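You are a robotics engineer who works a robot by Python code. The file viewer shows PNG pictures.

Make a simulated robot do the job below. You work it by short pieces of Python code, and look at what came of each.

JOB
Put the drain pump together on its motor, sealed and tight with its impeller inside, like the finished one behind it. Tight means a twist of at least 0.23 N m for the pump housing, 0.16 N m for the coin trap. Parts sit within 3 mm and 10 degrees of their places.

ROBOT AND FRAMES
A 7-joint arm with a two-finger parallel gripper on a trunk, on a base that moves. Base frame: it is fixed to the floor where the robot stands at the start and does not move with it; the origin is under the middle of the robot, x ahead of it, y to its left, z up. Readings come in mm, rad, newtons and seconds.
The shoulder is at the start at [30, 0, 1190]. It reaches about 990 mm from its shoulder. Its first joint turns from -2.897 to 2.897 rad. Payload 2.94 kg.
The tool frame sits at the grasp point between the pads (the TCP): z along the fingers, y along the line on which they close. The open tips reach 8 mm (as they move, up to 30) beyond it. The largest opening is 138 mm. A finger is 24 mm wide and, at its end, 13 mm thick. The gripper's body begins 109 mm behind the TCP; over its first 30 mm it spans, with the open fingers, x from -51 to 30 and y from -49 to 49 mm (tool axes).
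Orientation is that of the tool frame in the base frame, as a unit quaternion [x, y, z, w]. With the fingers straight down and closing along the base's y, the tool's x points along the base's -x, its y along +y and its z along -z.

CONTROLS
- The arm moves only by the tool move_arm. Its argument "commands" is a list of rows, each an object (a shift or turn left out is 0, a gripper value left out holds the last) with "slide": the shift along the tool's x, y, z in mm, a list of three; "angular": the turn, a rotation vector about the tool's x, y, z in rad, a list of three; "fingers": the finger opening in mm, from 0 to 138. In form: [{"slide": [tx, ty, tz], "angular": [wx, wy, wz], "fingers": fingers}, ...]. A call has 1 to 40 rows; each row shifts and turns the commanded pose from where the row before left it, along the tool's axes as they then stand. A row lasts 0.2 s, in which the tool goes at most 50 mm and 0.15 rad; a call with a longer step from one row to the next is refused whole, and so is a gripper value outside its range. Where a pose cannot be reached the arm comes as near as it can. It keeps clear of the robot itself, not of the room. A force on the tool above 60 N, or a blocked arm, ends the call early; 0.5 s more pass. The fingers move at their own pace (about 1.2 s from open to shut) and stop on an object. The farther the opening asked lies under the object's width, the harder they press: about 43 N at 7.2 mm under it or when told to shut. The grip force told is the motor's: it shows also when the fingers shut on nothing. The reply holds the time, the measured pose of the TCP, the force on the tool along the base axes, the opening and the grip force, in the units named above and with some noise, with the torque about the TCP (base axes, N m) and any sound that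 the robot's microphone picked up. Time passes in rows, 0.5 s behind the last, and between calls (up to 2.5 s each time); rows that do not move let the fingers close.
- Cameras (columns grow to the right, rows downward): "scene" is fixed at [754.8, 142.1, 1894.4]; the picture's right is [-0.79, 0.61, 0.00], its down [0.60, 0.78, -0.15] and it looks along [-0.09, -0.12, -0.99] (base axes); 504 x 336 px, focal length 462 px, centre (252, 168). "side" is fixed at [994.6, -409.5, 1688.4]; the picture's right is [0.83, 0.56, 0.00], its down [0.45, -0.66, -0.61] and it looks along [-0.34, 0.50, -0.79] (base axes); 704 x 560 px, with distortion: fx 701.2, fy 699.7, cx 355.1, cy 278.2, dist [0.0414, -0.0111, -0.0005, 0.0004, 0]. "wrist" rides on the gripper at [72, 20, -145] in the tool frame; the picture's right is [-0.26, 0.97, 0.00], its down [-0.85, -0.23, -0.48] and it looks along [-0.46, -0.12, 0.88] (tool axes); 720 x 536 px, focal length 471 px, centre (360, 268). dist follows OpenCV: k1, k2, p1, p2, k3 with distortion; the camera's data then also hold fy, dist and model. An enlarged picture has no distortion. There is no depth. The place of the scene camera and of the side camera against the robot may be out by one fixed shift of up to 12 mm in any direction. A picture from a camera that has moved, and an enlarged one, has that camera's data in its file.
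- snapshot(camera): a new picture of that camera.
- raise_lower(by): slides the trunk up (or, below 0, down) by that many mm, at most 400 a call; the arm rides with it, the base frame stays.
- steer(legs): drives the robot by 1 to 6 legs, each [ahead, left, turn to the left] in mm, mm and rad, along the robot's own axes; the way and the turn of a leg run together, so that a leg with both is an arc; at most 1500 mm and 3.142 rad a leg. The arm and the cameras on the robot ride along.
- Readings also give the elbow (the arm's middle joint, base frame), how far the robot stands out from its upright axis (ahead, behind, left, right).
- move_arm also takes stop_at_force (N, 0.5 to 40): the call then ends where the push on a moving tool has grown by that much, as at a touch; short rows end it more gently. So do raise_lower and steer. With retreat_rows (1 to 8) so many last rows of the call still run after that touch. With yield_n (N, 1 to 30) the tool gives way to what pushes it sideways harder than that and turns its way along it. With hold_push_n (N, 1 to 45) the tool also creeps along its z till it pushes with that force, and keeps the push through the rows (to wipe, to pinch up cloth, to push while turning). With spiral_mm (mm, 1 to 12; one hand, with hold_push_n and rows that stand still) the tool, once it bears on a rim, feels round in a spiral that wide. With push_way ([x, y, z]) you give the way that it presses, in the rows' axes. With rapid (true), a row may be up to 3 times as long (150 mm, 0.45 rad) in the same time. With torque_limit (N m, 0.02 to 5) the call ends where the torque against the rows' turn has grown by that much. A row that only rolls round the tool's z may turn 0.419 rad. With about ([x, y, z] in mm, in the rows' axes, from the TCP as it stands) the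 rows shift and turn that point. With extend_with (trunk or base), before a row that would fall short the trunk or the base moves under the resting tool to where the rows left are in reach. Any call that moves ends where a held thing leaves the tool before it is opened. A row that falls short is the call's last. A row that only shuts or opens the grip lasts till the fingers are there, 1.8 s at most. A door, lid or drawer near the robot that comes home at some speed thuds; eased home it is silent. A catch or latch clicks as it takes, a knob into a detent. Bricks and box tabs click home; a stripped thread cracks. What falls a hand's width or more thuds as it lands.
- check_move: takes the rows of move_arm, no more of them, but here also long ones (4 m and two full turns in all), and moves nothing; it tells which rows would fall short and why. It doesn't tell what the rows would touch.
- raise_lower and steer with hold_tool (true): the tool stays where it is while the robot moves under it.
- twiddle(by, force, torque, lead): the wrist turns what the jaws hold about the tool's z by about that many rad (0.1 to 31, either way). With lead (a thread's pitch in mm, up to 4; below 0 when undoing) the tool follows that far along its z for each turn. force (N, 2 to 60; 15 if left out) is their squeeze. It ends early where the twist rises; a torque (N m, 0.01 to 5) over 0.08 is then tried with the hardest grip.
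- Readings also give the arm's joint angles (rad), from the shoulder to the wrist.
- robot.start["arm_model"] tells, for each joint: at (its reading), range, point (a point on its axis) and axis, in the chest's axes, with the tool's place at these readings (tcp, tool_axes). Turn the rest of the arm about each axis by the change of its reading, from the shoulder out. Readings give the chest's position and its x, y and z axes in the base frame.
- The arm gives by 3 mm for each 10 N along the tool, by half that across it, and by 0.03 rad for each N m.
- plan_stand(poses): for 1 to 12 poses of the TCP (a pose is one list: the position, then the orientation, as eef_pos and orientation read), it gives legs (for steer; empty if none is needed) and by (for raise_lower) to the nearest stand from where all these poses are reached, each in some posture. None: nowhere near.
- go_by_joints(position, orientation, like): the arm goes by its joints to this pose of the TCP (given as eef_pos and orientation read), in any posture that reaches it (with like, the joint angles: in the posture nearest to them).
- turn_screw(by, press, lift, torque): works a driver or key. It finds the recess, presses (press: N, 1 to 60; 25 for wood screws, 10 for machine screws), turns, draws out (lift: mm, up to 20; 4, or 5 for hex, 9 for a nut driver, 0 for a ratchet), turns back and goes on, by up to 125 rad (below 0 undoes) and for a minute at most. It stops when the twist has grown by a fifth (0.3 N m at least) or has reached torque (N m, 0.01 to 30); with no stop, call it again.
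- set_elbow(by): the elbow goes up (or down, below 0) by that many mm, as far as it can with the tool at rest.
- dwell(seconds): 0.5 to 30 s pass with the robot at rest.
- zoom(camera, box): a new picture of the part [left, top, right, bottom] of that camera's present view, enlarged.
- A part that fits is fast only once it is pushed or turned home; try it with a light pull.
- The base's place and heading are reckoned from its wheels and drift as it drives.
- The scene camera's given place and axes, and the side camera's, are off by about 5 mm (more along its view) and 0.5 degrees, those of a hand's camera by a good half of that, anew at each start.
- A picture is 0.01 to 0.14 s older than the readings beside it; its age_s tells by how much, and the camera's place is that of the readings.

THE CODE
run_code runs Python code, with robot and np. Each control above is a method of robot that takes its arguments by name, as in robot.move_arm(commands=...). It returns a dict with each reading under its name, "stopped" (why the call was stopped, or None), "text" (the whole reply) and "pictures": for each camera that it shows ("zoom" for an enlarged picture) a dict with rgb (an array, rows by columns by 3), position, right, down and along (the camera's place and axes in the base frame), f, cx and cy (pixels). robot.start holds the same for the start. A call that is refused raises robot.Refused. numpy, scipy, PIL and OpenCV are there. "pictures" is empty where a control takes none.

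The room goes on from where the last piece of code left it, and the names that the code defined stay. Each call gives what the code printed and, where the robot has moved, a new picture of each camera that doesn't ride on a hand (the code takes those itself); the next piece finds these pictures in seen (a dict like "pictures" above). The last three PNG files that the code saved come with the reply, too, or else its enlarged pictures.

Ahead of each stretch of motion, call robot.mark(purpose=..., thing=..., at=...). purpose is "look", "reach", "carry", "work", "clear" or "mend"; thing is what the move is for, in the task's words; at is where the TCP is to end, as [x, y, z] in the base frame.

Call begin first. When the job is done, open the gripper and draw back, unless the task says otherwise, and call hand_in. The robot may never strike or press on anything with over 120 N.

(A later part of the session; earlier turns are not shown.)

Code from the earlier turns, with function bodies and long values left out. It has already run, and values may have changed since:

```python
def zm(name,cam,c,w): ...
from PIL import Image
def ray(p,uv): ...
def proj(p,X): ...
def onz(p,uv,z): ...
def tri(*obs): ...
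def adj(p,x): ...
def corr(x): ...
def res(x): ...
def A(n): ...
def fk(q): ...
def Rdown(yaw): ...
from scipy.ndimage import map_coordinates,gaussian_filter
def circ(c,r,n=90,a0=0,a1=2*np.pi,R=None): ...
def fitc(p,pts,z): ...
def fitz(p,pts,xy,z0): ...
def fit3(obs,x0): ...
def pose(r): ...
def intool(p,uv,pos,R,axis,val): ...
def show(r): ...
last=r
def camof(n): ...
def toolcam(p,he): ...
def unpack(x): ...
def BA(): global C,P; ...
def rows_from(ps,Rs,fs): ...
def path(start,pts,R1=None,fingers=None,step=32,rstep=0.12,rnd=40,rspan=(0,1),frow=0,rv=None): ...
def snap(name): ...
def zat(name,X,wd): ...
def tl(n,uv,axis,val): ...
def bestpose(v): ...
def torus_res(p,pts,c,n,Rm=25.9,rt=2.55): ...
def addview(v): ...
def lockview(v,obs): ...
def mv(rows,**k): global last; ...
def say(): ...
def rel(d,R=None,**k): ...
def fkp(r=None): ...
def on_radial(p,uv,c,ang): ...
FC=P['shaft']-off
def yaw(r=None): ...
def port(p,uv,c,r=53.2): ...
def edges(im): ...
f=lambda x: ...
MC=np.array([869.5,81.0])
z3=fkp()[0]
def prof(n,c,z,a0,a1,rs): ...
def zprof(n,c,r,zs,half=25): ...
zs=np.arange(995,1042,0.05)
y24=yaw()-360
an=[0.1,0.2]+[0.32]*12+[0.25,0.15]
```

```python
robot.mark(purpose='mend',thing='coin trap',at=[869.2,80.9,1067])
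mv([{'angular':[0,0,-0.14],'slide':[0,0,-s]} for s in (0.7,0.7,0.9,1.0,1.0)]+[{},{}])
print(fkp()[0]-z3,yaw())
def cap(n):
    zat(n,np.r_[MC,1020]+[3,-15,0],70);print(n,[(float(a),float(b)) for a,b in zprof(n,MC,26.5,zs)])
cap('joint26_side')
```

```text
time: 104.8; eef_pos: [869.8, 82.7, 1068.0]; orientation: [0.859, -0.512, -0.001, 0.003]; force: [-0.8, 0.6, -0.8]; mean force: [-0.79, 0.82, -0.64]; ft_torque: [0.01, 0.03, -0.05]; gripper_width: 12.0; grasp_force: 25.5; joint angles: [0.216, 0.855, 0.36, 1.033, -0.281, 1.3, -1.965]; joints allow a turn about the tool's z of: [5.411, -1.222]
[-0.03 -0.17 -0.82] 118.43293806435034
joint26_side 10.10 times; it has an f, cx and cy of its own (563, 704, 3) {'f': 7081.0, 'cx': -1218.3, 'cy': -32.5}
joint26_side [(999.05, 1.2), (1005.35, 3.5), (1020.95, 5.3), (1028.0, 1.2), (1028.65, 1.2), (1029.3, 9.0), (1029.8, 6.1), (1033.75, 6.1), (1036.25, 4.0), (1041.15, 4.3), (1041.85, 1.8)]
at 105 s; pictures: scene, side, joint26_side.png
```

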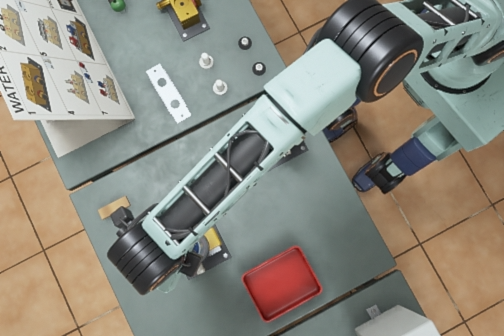

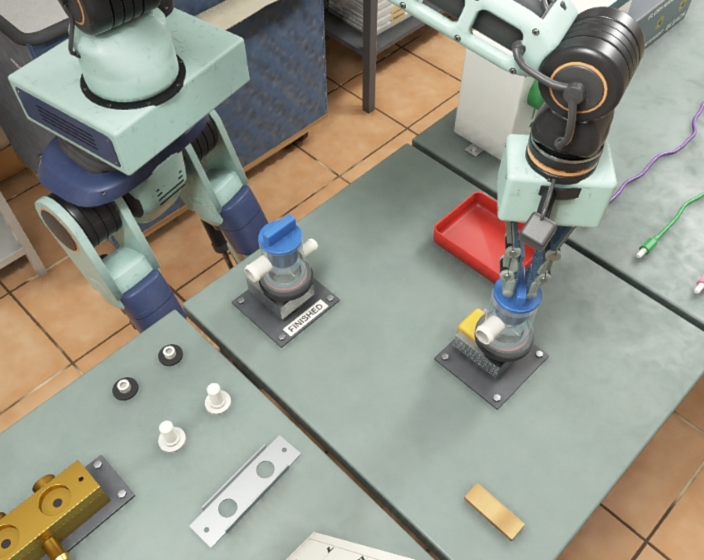

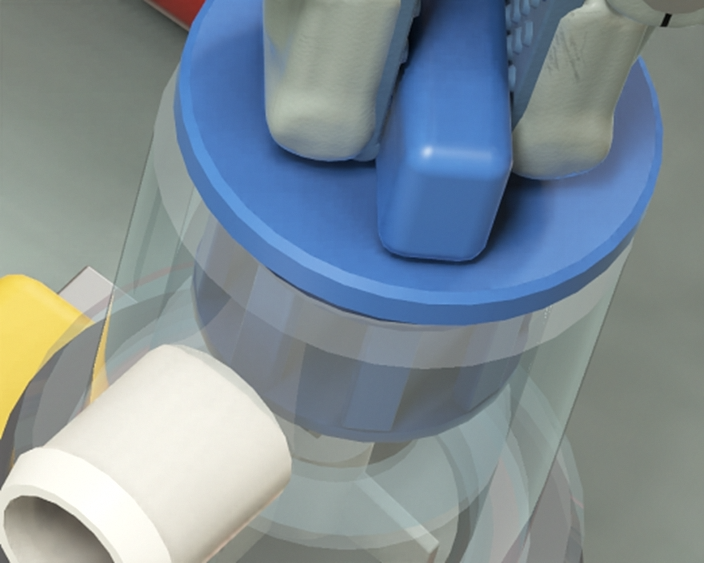

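```python
robot.mark(purpose='work',thing='coin trap',at=[869.2,80.9,1059])
mv([{'angular':[0,0,a]} for a in(0.18,0.3,0.18)]+[{},{'slide':[0,0,1.5]},{'slide':[0,0,1.5]},{'slide':[0,0,1.0]}])
yE=yaw();print('entry',yE);cap('joint27_side')
an=[0.05,0.1,0.2]+[0.3]*13+[0.22,0.12];print(np.degrees(sum(an)))
mv([{},{}]+[{'angular':[0,0,a]} for a in an],hold_push_n=7,torque_limit=0.15)
print(fkp()[0]-z3,yaw());cap('joint28_side')
```

```text
time: 106.4; eef_pos: [869.3, 83.8, 1064.6]; orientation: [-0.65, 0.76, -0.001, 0.0]; force: [-2.3, 0.9, 2.2]; ft_torque: [0.01, 0.04, -0.01]; gripper_width: 12.0; grasp_force: 25.2; joint angles: [0.155, 0.84, 0.232, 1.045, -0.18, 1.276, -1.363]; joints allow a turn about the tool's z of: [4.712, -1.92]
entry 81.10124225701546
joint27_side 10.10 times; it has an f, cx and cy of its own (563, 704, 3) {'f': 7081.0, 'cx': -1218.3, 'cy': -32.5}
joint27_side [(999.05, 1.2), (1003.4, 3.4), (1020.9, 5.4), (1027.65, 6.6), (1031.7, 8.1), (1034.1, 4.8)]
262.98762796504786
time: 110.8; eef_pos: [868.5, 83.1, 1063.3]; orientation: [1.0, -0.016, -0.001, -0.001]; force: [-3.4, 0.0, 6.1]; ft_torque: [-0.02, 0.03, -0.02]; gripper_width: 12.0; grasp_force: 25.1; joint angles: [-0.272, 0.913, -0.653, 1.051, 0.518, 1.328, 2.871]; joints allow a turn about the tool's z of: [0.175, -6.283]
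[-0.99 -1.39 -7.76] 178.05851381153226
joint28_side 10.10 times; it has an f, cx and cy of its own (563, 704, 3) {'f': 7081.0, 'cx': -1218.3, 'cy': -32.5}
joint28_side [(999.05, 1.2), (1001.25, 1.7), (1020.9, 5.4), (1025.45, 6.4), (1029.45, 7.8), (1031.9, 4.8), (1041.75, 1.1)]
at 111 s; pictures: scene, side, joint27_side.png, joint28_side.png
```

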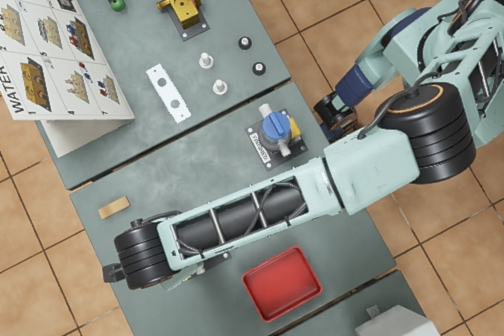

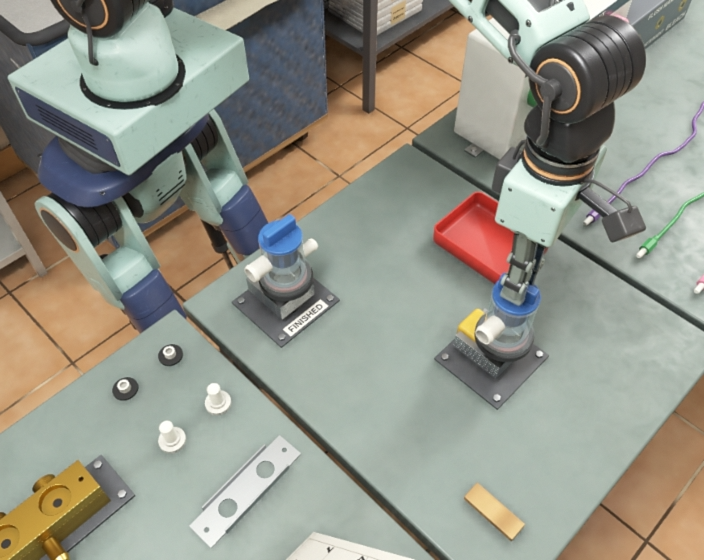

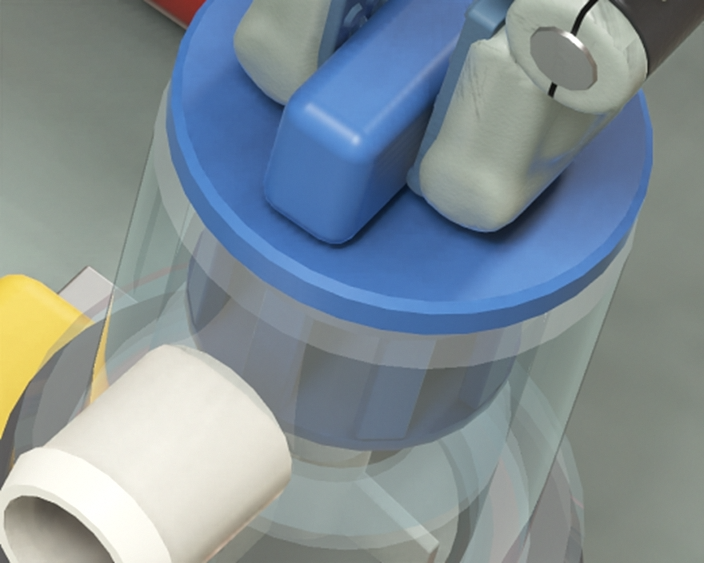

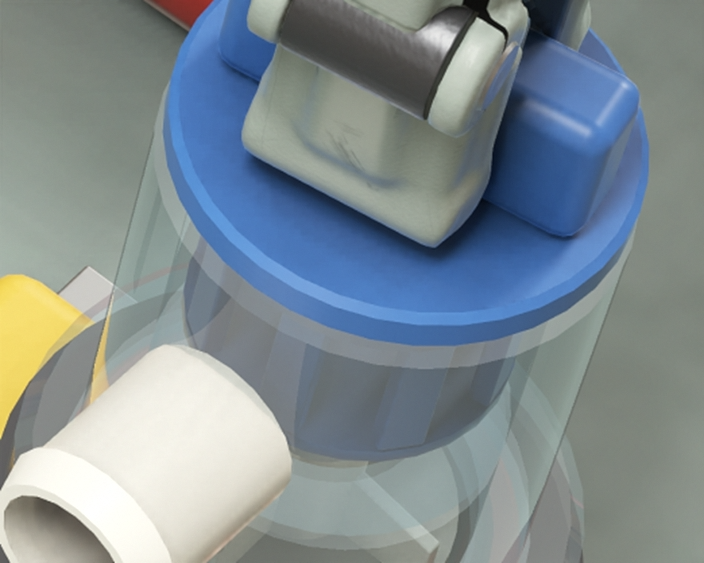

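```python
robot.mark(purpose='work',thing='coin trap',at=[869.2,80.9,1059.5])
def roll(total,vmax=0.4):
    for n in range(2,40):
        v=np.minimum(1,np.minimum(np.arange(1,n+1)/2.5,np.arange(n,0,-1)/2.5))
        if v.sum()*vmax>=abs(total):break
    return [{'angular':[0,0,float(a)]} for a in v/v.sum()*total]
mv([rel([-0.6,-0.2,3.6]),{'fingers':64}]+roll(-2*np.pi)+[{},{'fingers':7}])
print(fkp()[0]-z3,yaw())
if abs(last['gripper_width']-12)<1 and last['stopped'] is None:
    mv(roll(2*np.pi,0.3),hold_push_n=4,torque_limit=0.15)
    print(fkp()[0]-z3,yaw())
cap('joint29_side')
```

```text
time: 117.2; eef_pos: [869.5, 82.6, 1063.1]; orientation: [1.0, -0.019, -0.002, 0.001]; force: [-0.5, -0.4, -0.1]; mean force: [-0.14, -0.1, 0.25]; ft_torque: [0.03, -0.05, 0.01]; gripper_width: 12.0; grasp_force: 20.5; joint angles: [0.321, 0.894, 0.579, 1.049, -0.457, 1.318, -2.913]; joints allow a turn about the tool's z of: [6.283, -0.175]
[-1.45 -0.78 -5.4 ] 177.76917816963004
time: 122.2; eef_pos: [869.0, 81.6, 1060.3]; orientation: [1.0, -0.017, -0.001, 0.001]; force: [1.0, 0.0, 4.8]; ft_torque: [0.02, 0.05, 0.02]; gripper_width: 12.0; grasp_force: 25.1; joint angles: [-0.271, 0.909, -0.642, 1.058, 0.508, 1.318, 2.876]; joints allow a turn about the tool's z of: [0.175, -6.283]
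[-1.11 -0.65 -8.17] 178.05109674261965
joint29_side 10.10 times; it has an f, cx and cy of its own (563, 704, 3) {'f': 7081.0, 'cx': -1218.3, 'cy': -32.5}
joint29_side [(998.25, 2.8), (999.5, 1.0), (1020.95, 5.1), (1022.5, 6.2), (1026.55, 7.7), (1028.95, 4.4), (1039.1, 1.1), (1039.7, 1.3), (1040.3, 1.3), (1040.85, 1.3), (1041.25, 1.2)]
at 122 s; pictures: scene, side, joint29_side.png
```

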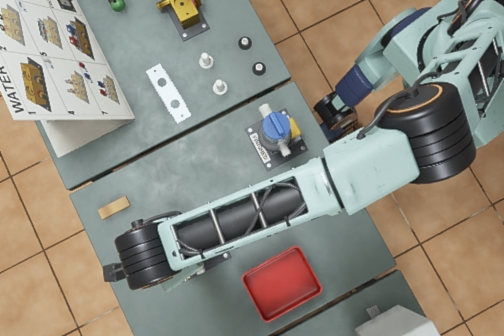

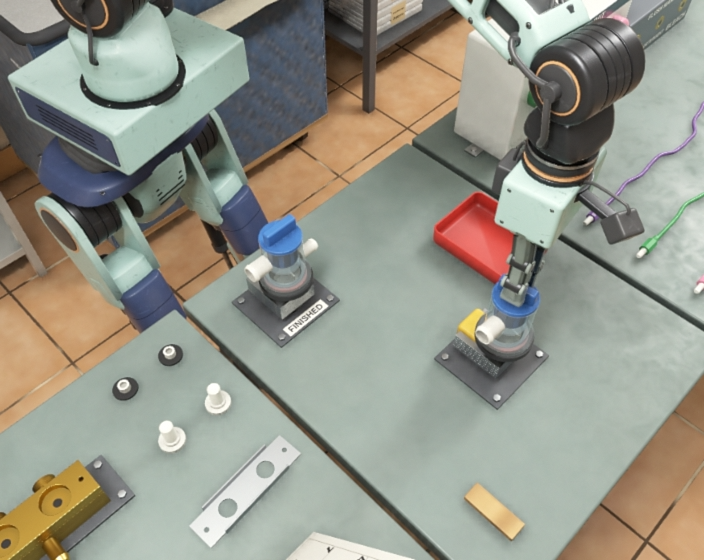

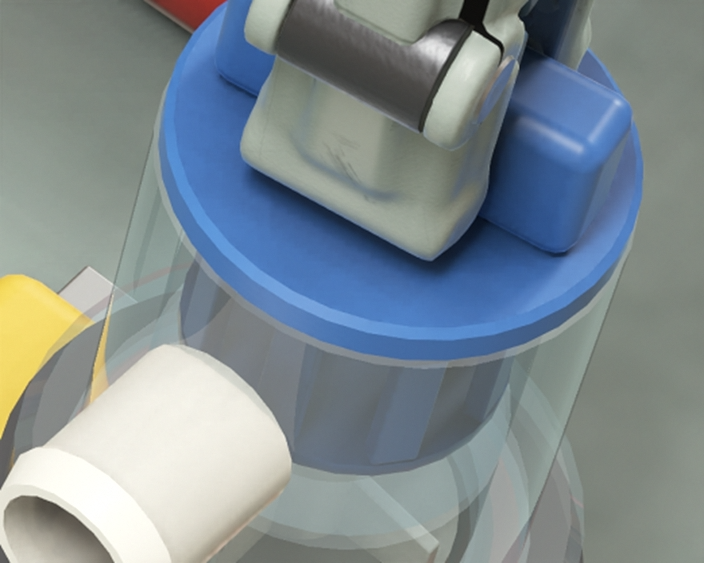

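```python
robot.mark(purpose='work',thing='coin trap',at=[869.2,80.9,1059.5])
mv([rel([0,0,2.4]),{'fingers':64}]+roll(-np.pi)+[{},{'fingers':5.5}])
print(fkp()[0]-z3,yaw())
if abs(last['gripper_width']-12)<1 and last['stopped'] is None:
    an=[0.1,0.2,0.25,0.25,0.22,0.18,0.12,0.08,0.06,0.05,0.04]+[0.025]*20
    mv([{'angular':[0,0,a]} for a in an],hold_push_n=4,torque_limit=0.14)
    print(fkp()[0]-z3,yaw())
cap('joint30_side')
```

```text
time: 126.3; eef_pos: [868.7, 82.1, 1060.6]; orientation: [0.019, 1.0, -0.002, -0.001]; force: [0.1, 0.1, 0.1]; mean force: [-0.18, 0.02, 0.23]; ft_torque: [-0.02, -0.02, 0.0]; gripper_width: 12.0; grasp_force: 28.4; joint angles: [0.028, 0.833, -0.021, 1.051, 0.014, 1.262, -0.012]; joints allow a turn about the tool's z of: [3.316, -3.316]
[-1.42 -0.18 -7.93] -2.0873171679935467
time: 128.7; eef_pos: [868.3, 82.2, 1060.0]; orientation: [0.656, 0.755, 0.0, -0.001]; force: [-0.6, 0.0, 0.7]; ft_torque: [0.01, 0.06, -0.17]; gripper_width: 12.0; grasp_force: 28.5; joint angles: [-0.106, 0.848, -0.295, 1.052, 0.232, 1.272, 1.267]; joints allow a turn about the tool's z of: [1.92, -4.712]; stopped in row 9: the torque grew by the amount asked; the commanded pose is now the measured one
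[-0.72 -1.37 -7.44] -81.98752252316082
joint30_side 10.10 times; it has an f, cx and cy of its own (563, 704, 3) {'f': 7081.0, 'cx': -1218.3, 'cy': -32.5}
joint30_side [(997.7, 2.9), (998.75, 1.3), (1021.0, 5.3), (1021.85, 6.5), (1025.9, 8.1), (1028.3, 4.9), (1033.3, 3.1), (1034.1, 3.3), (1034.9, 1.5)]
at 129 s; pictures: scene, side, joint30_side.png
```

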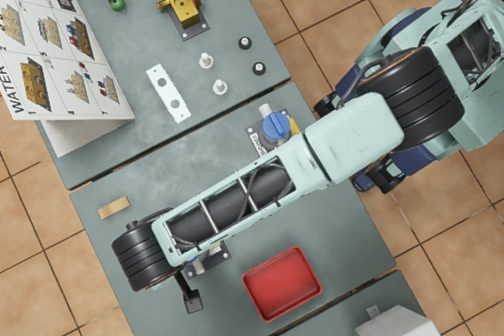

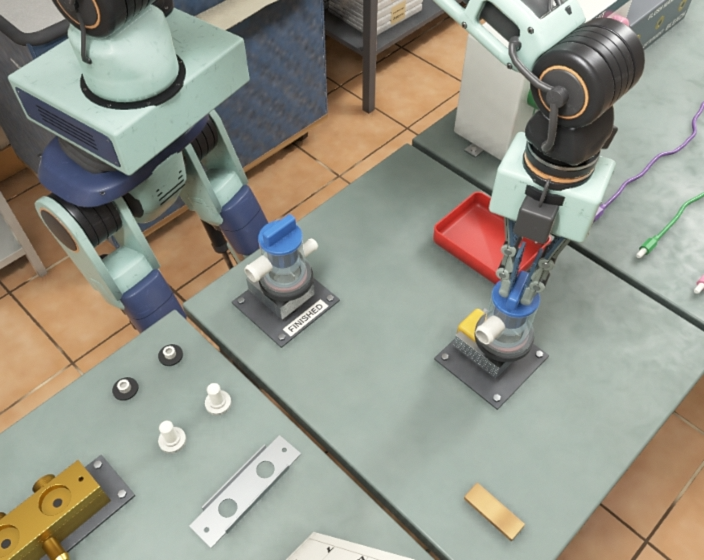

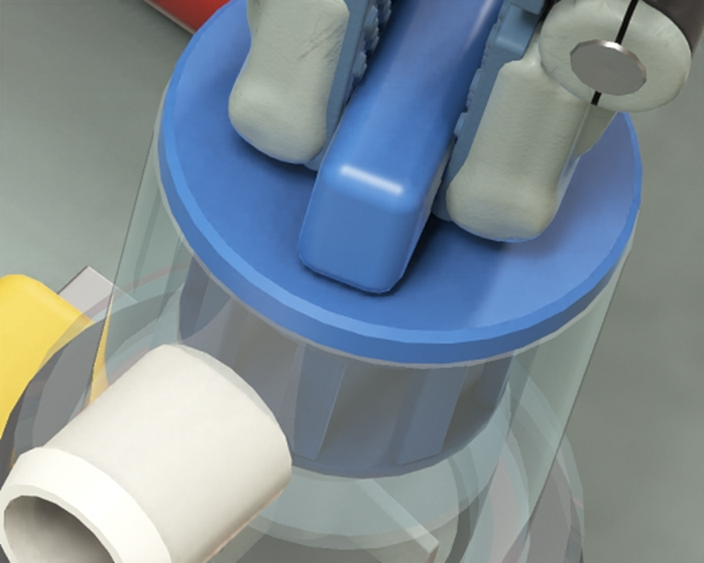

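```python
robot.mark(purpose='work',thing='coin trap',at=[869.2,80.9,1059.5])
for i in range(14):
    mv([{'angular':[0,0,0.028]}]);tz=last['ft_torque'][2];print('  tz',tz,'bar',yaw())
    if tz>=0.29 or yaw()<-99:break
cap('joint31_side')
```

```text
time: 129.1; eef_pos: [868.3, 82.2, 1060.0]; orientation: [0.663, 0.748, 0.0, -0.002]; force: [1.1, 0.0, -0.4]; ft_torque: [-0.02, -0.02, 0.18]; gripper_width: 12.0; grasp_force: 29.0; joint angles: [-0.108, 0.85, -0.298, 1.052, 0.236, 1.272, 1.286]; joints allow a turn about the tool's z of: [1.92, -4.712]
  tz 0.18 bar -83.14307949118852
time: 129.5; eef_pos: [868.3, 82.2, 1060.0]; orientation: [0.674, 0.739, 0.001, -0.002]; force: [-0.1, -0.2, -0.9]; ft_torque: [0.01, 0.04, 0.2]; gripper_width: 12.0; grasp_force: 28.6; joint angles: [-0.112, 0.85, -0.304, 1.052, 0.241, 1.274, 1.311]; joints allow a turn about the tool's z of: [1.92, -4.712]
  tz 0.2 bar -84.65775298259459
time: 129.9; eef_pos: [868.3, 82.2, 1060.0]; orientation: [0.681, 0.732, 0.0, -0.002]; force: [0.2, 0.0, -0.1]; ft_torque: [0.06, -0.02, 0.19]; gripper_width: 12.0; grasp_force: 27.8; joint angles: [-0.113, 0.85, -0.307, 1.052, 0.244, 1.274, 1.33]; joints allow a turn about the tool's z of: [1.92, -4.712]
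  tz 0.19 bar -85.85306215192611
time: 130.4; eef_pos: [868.3, 82.2, 1060.0]; orientation: [0.694, 0.72, 0.001, -0.003]; force: [0.2, -0.2, 1.1]; ft_torque: [0.01, -0.02, 0.21]; gripper_width: 12.0; grasp_force: 28.3; joint angles: [-0.117, 0.852, -0.314, 1.052, 0.248, 1.274, 1.361]; joints allow a turn about the tool's z of: [1.92, -4.887]
  tz 0.21 bar -87.73223204886273
time: 130.9; eef_pos: [868.3, 82.2, 1059.9]; orientation: [0.704, 0.71, 0.0, -0.001]; force: [-1.1, 0.4, -0.5]; ft_torque: [-0.02, -0.02, 0.25]; gripper_width: 12.0; grasp_force: 28.3; joint angles: [-0.119, 0.852, -0.319, 1.052, 0.253, 1.274, 1.388]; joints allow a turn about the tool's z of: [1.745, -4.887]
  tz 0.25 bar -89.43746968244757
time: 131.3; eef_pos: [868.4, 82.2, 1059.9]; orientation: [0.712, 0.702, 0.0, -0.002]; force: [0.2, 0.7, -0.4]; ft_torque: [-0.03, -0.01, 0.27]; gripper_width: 12.0; grasp_force: 28.4; joint angles: [-0.122, 0.852, -0.325, 1.054, 0.257, 1.274, 1.41]; joints allow a turn about the tool's z of: [1.745, -4.887]
  tz 0.27 bar -90.84738784283162
time: 131.8; eef_pos: [868.4, 82.2, 1059.9]; orientation: [0.722, 0.691, 0.001, -0.001]; force: [0.4, -0.7, 0.2]; ft_torque: [-0.01, -0.02, 0.31]; gripper_width: 12.0; grasp_force: 28.9; joint angles: [-0.124, 0.853, -0.33, 1.054, 0.262, 1.274, 1.436]; joints allow a turn about the tool's z of: [1.745, -4.887]
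  tz 0.31 bar -92.49540611436396
joint31_side 10.10 times; it has an f, cx and cy of its own (563, 704, 3) {'f': 7081.0, 'cx': -1218.3, 'cy': -32.5}
joint31_side [(997.55, 2.7), (998.8, 1.1), (1020.95, 5.2), (1021.75, 6.3), (1025.8, 8.1), (1028.2, 5.0), (1033.15, 1.6), (1034.0, 1.1)]
at 132 s; pictures: scene, side, joint31_side.png
```

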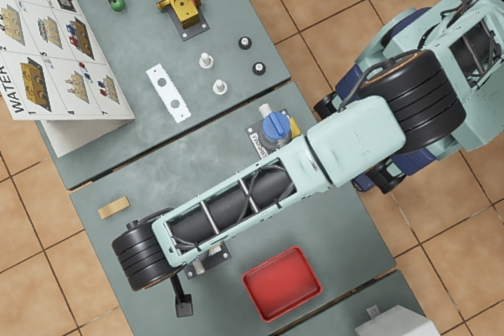

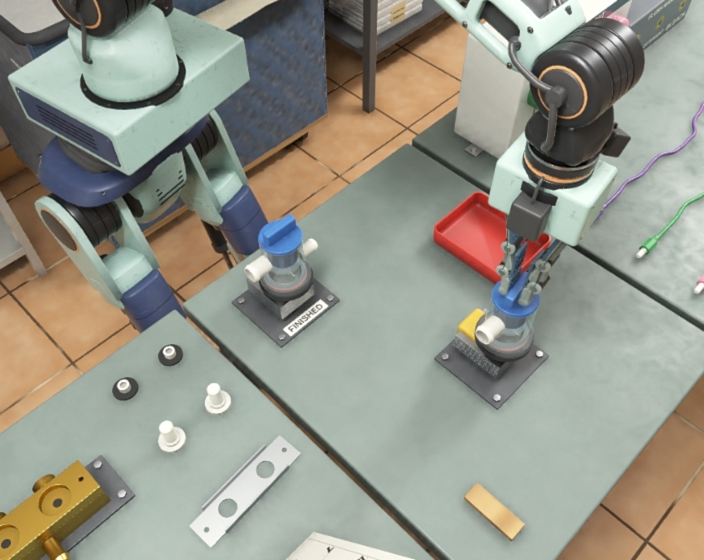

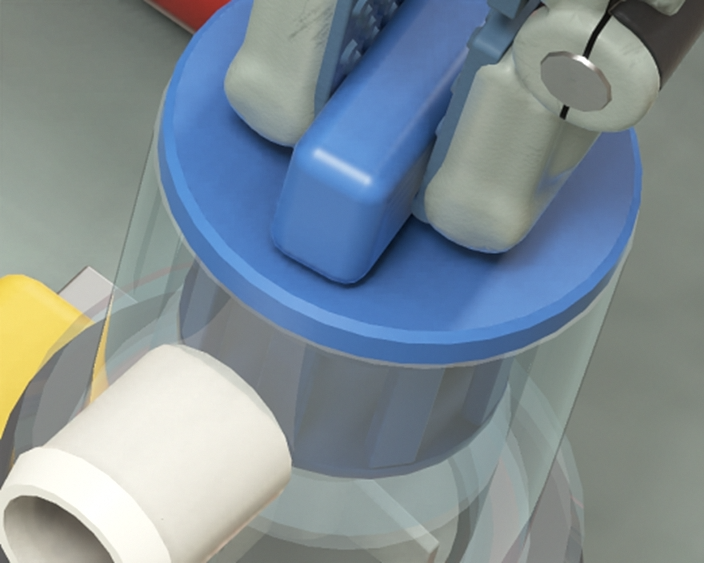

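```python
mv([{'angular':[0,0,0.03]}]*3+[{},{}]);print('tz',last['ft_torque'][2],'bar',yaw())
print([k for k in last.keys()])
if last['ft_torque'][2]>0.22 and 'sound' not in last['text']:
    end=np.array([790,150,1190.])
    robot.mark(purpose='clear',thing='coin trap',at=end.tolist())
    s0=(np.array([869.0,81.5,1060]),Rdown(np.radians(yaw())))
    mv([{'fingers':50}]+path(s0,[s0[0]+[0,0,85],end],None,fingers=70,step=28,rnd=40))
zat('end_side',np.r_[MC,990],130);zat('endfin_side',np.r_[FC[:2],990],130);snap('w32')
```

```text
time: 132.8; eef_pos: [868.4, 82.2, 1059.9]; orientation: [0.753, 0.658, 0.001, -0.002]; force: [-0.4, 0.1, 0.5]; mean force: [-0.47, -0.33, -0.15]; ft_torque: [-0.01, 0.0, 0.29]; gripper_width: 12.0; grasp_force: 27.9; joint angles: [-0.133, 0.855, -0.347, 1.054, 0.276, 1.276, 1.518]; joints allow a turn about the tool's z of: [1.745, -5.061]
tz 0.29 bar -97.55311453182318
['stopped', 'text', 'time', 'eef_pos', 'orientation', 'force', 'mean force', 'ft_torque', 'gripper_width', 'grasp_force', 'joint angles', 'elbow', "joints allow a turn about the tool's z of", 'trunk travel left (down, up)', 'robot x, y, heading', 'stands out', 'chest position', 'chest axes', 'pictures']
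time: 136.1; eef_pos: [791.1, 150.5, 1189.8]; orientation: [0.755, 0.655, 0.0, -0.002]; force: [0.2, 0.8, 0.6]; ft_torque: [-0.01, 0.0, -0.03]; gripper_width: 70.1; grasp_force: 0.0; joint angles: [-0.312, 0.531, -0.375, 1.236, 0.194, 1.41, 1.663]; joints allow a turn about the tool's z of: [1.571, -5.061]
end_side 5.44 times; it has an f, cx and cy of its own (563, 704, 3) {'f': 3811.6, 'cx': -487.9, 'cy': 87.4}
endfin_side 5.42 times; it has an f, cx and cy of its own (563, 704, 3) {'f': 3802.7, 'cx': 744.8, 'cy': 407.5}
at 136 s; pictures: scene, side, end_side.png, endfin_side.png, w32.png
```

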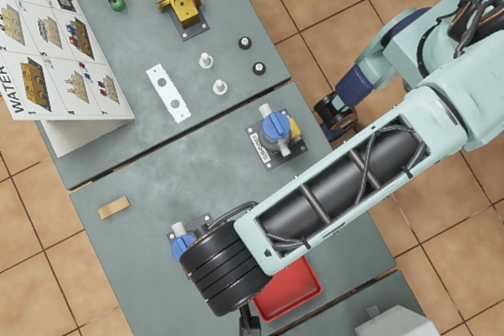

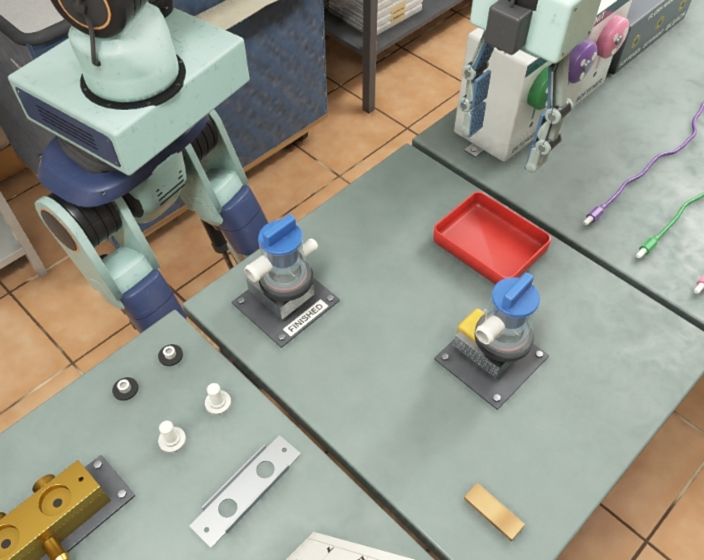

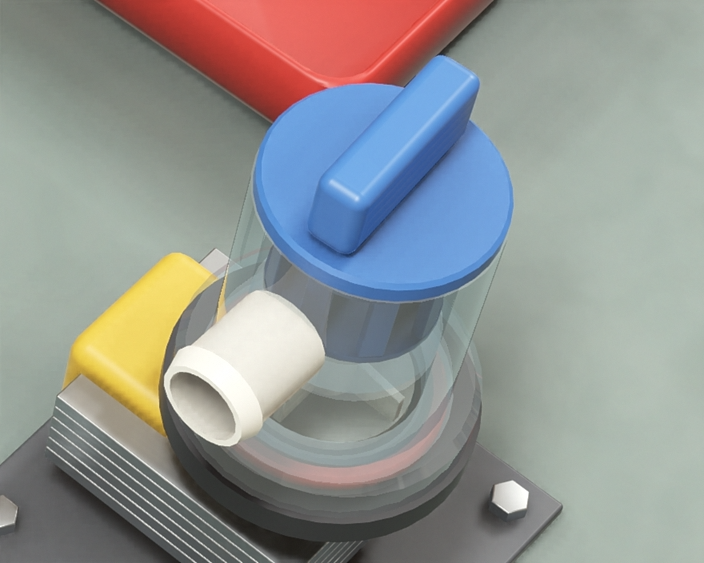

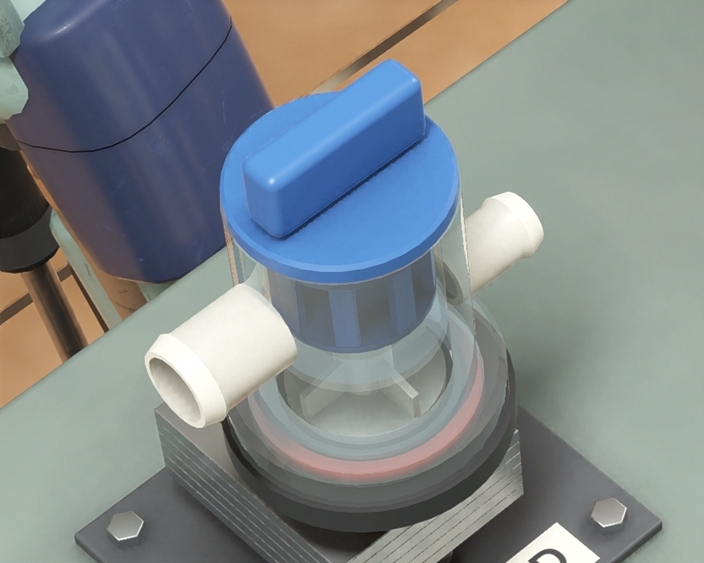

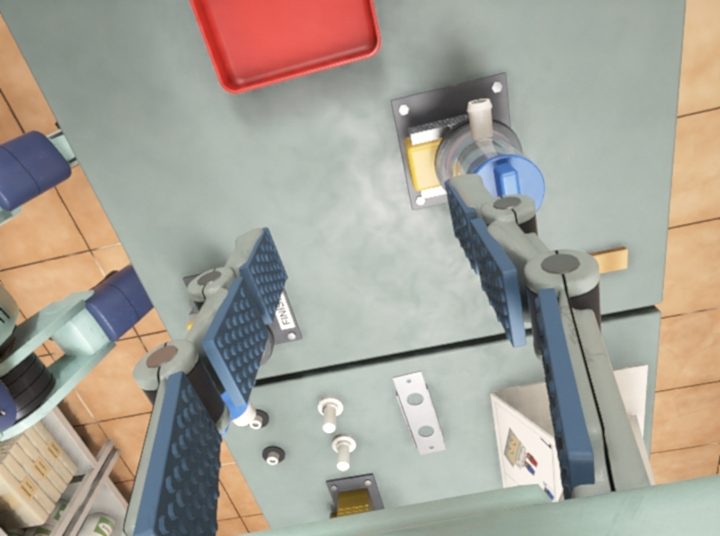

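```python
E=A('end_side');F=A('endfin_side');Fc=FC+[.27,.04,0]
print('port',port(E,(202,404),MC),'finished',port(F,(174,389),Fc))
for p,a,b in((E,(357,201),(474,82)),(F,(272,180),(415,82))):
    d=onz(p,a,1045)-onz(p,b,1045);print('bar',np.degrees(np.arctan2(d[1],d[0])))
for n,c in(('end_side',MC),('endfin_side',Fc)):
    print(n,'cap',[(float(a),float(b)) for a,b in zprof(n,c,26.5,np.arange(1015,1030,.05))])
    print(n,'foot',[(float(a),float(b)) for a,b in zprof(n,c,28.3,np.arange(925,960,.05))])
a=robot.start['pictures']['side']['rgb'];b=seen['side']['rgb']
Image.fromarray(np.clip(np.abs(a.astype(int)-b.astype(int))*3,0,255).astype(np.uint8)).save('diff.png')
```

```text
port (array([858.46,  28.96, 998.02]), np.float64(-101.97918372923988)) finished (array([580.88, -53.08, 998.18]), np.float64(-100.30106935181836))
bar -98.57797045124077
bar -101.50790556936117
end_side cap [(1020.95, 4.9), (1021.65, 4.9), (1025.65, 6.5)]
end_side foot [(927.05, 2.3), (935.2, 3.0), (937.75, 1.3), (946.75, 3.7), (952.0, 3.6), (958.25, 1.7), (959.4, 1.3)]
endfin_side cap [(1021.45, 5.5), (1022.15, 5.1), (1026.15, 8.3), (1028.45, 1.8)]
endfin_side foot [(928.6, 5.2), (936.8, 2.8), (939.15, 1.3), (941.15, 0.9), (947.25, 1.4), (948.2, 2.7), (950.65, 0.9), (952.6, 3.3), (957.7, 2.8), (958.45, 1.0)]
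at 136 s; pictures: diff.png
```

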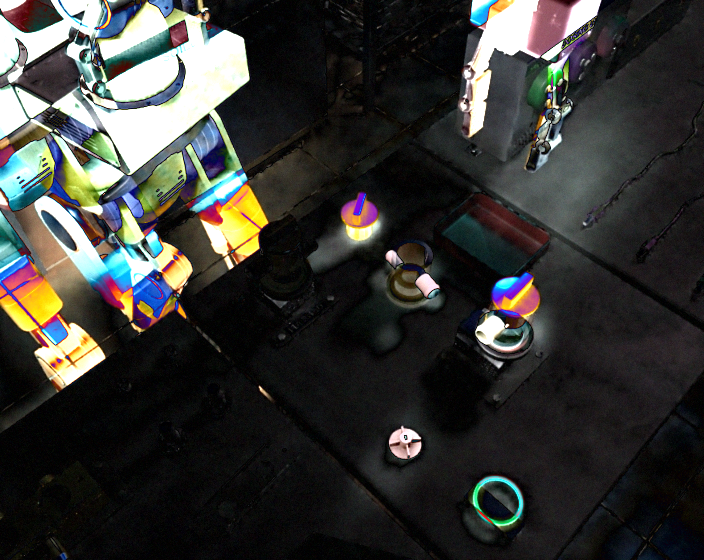

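Request:
hand_in()

```text
Handed in.
```

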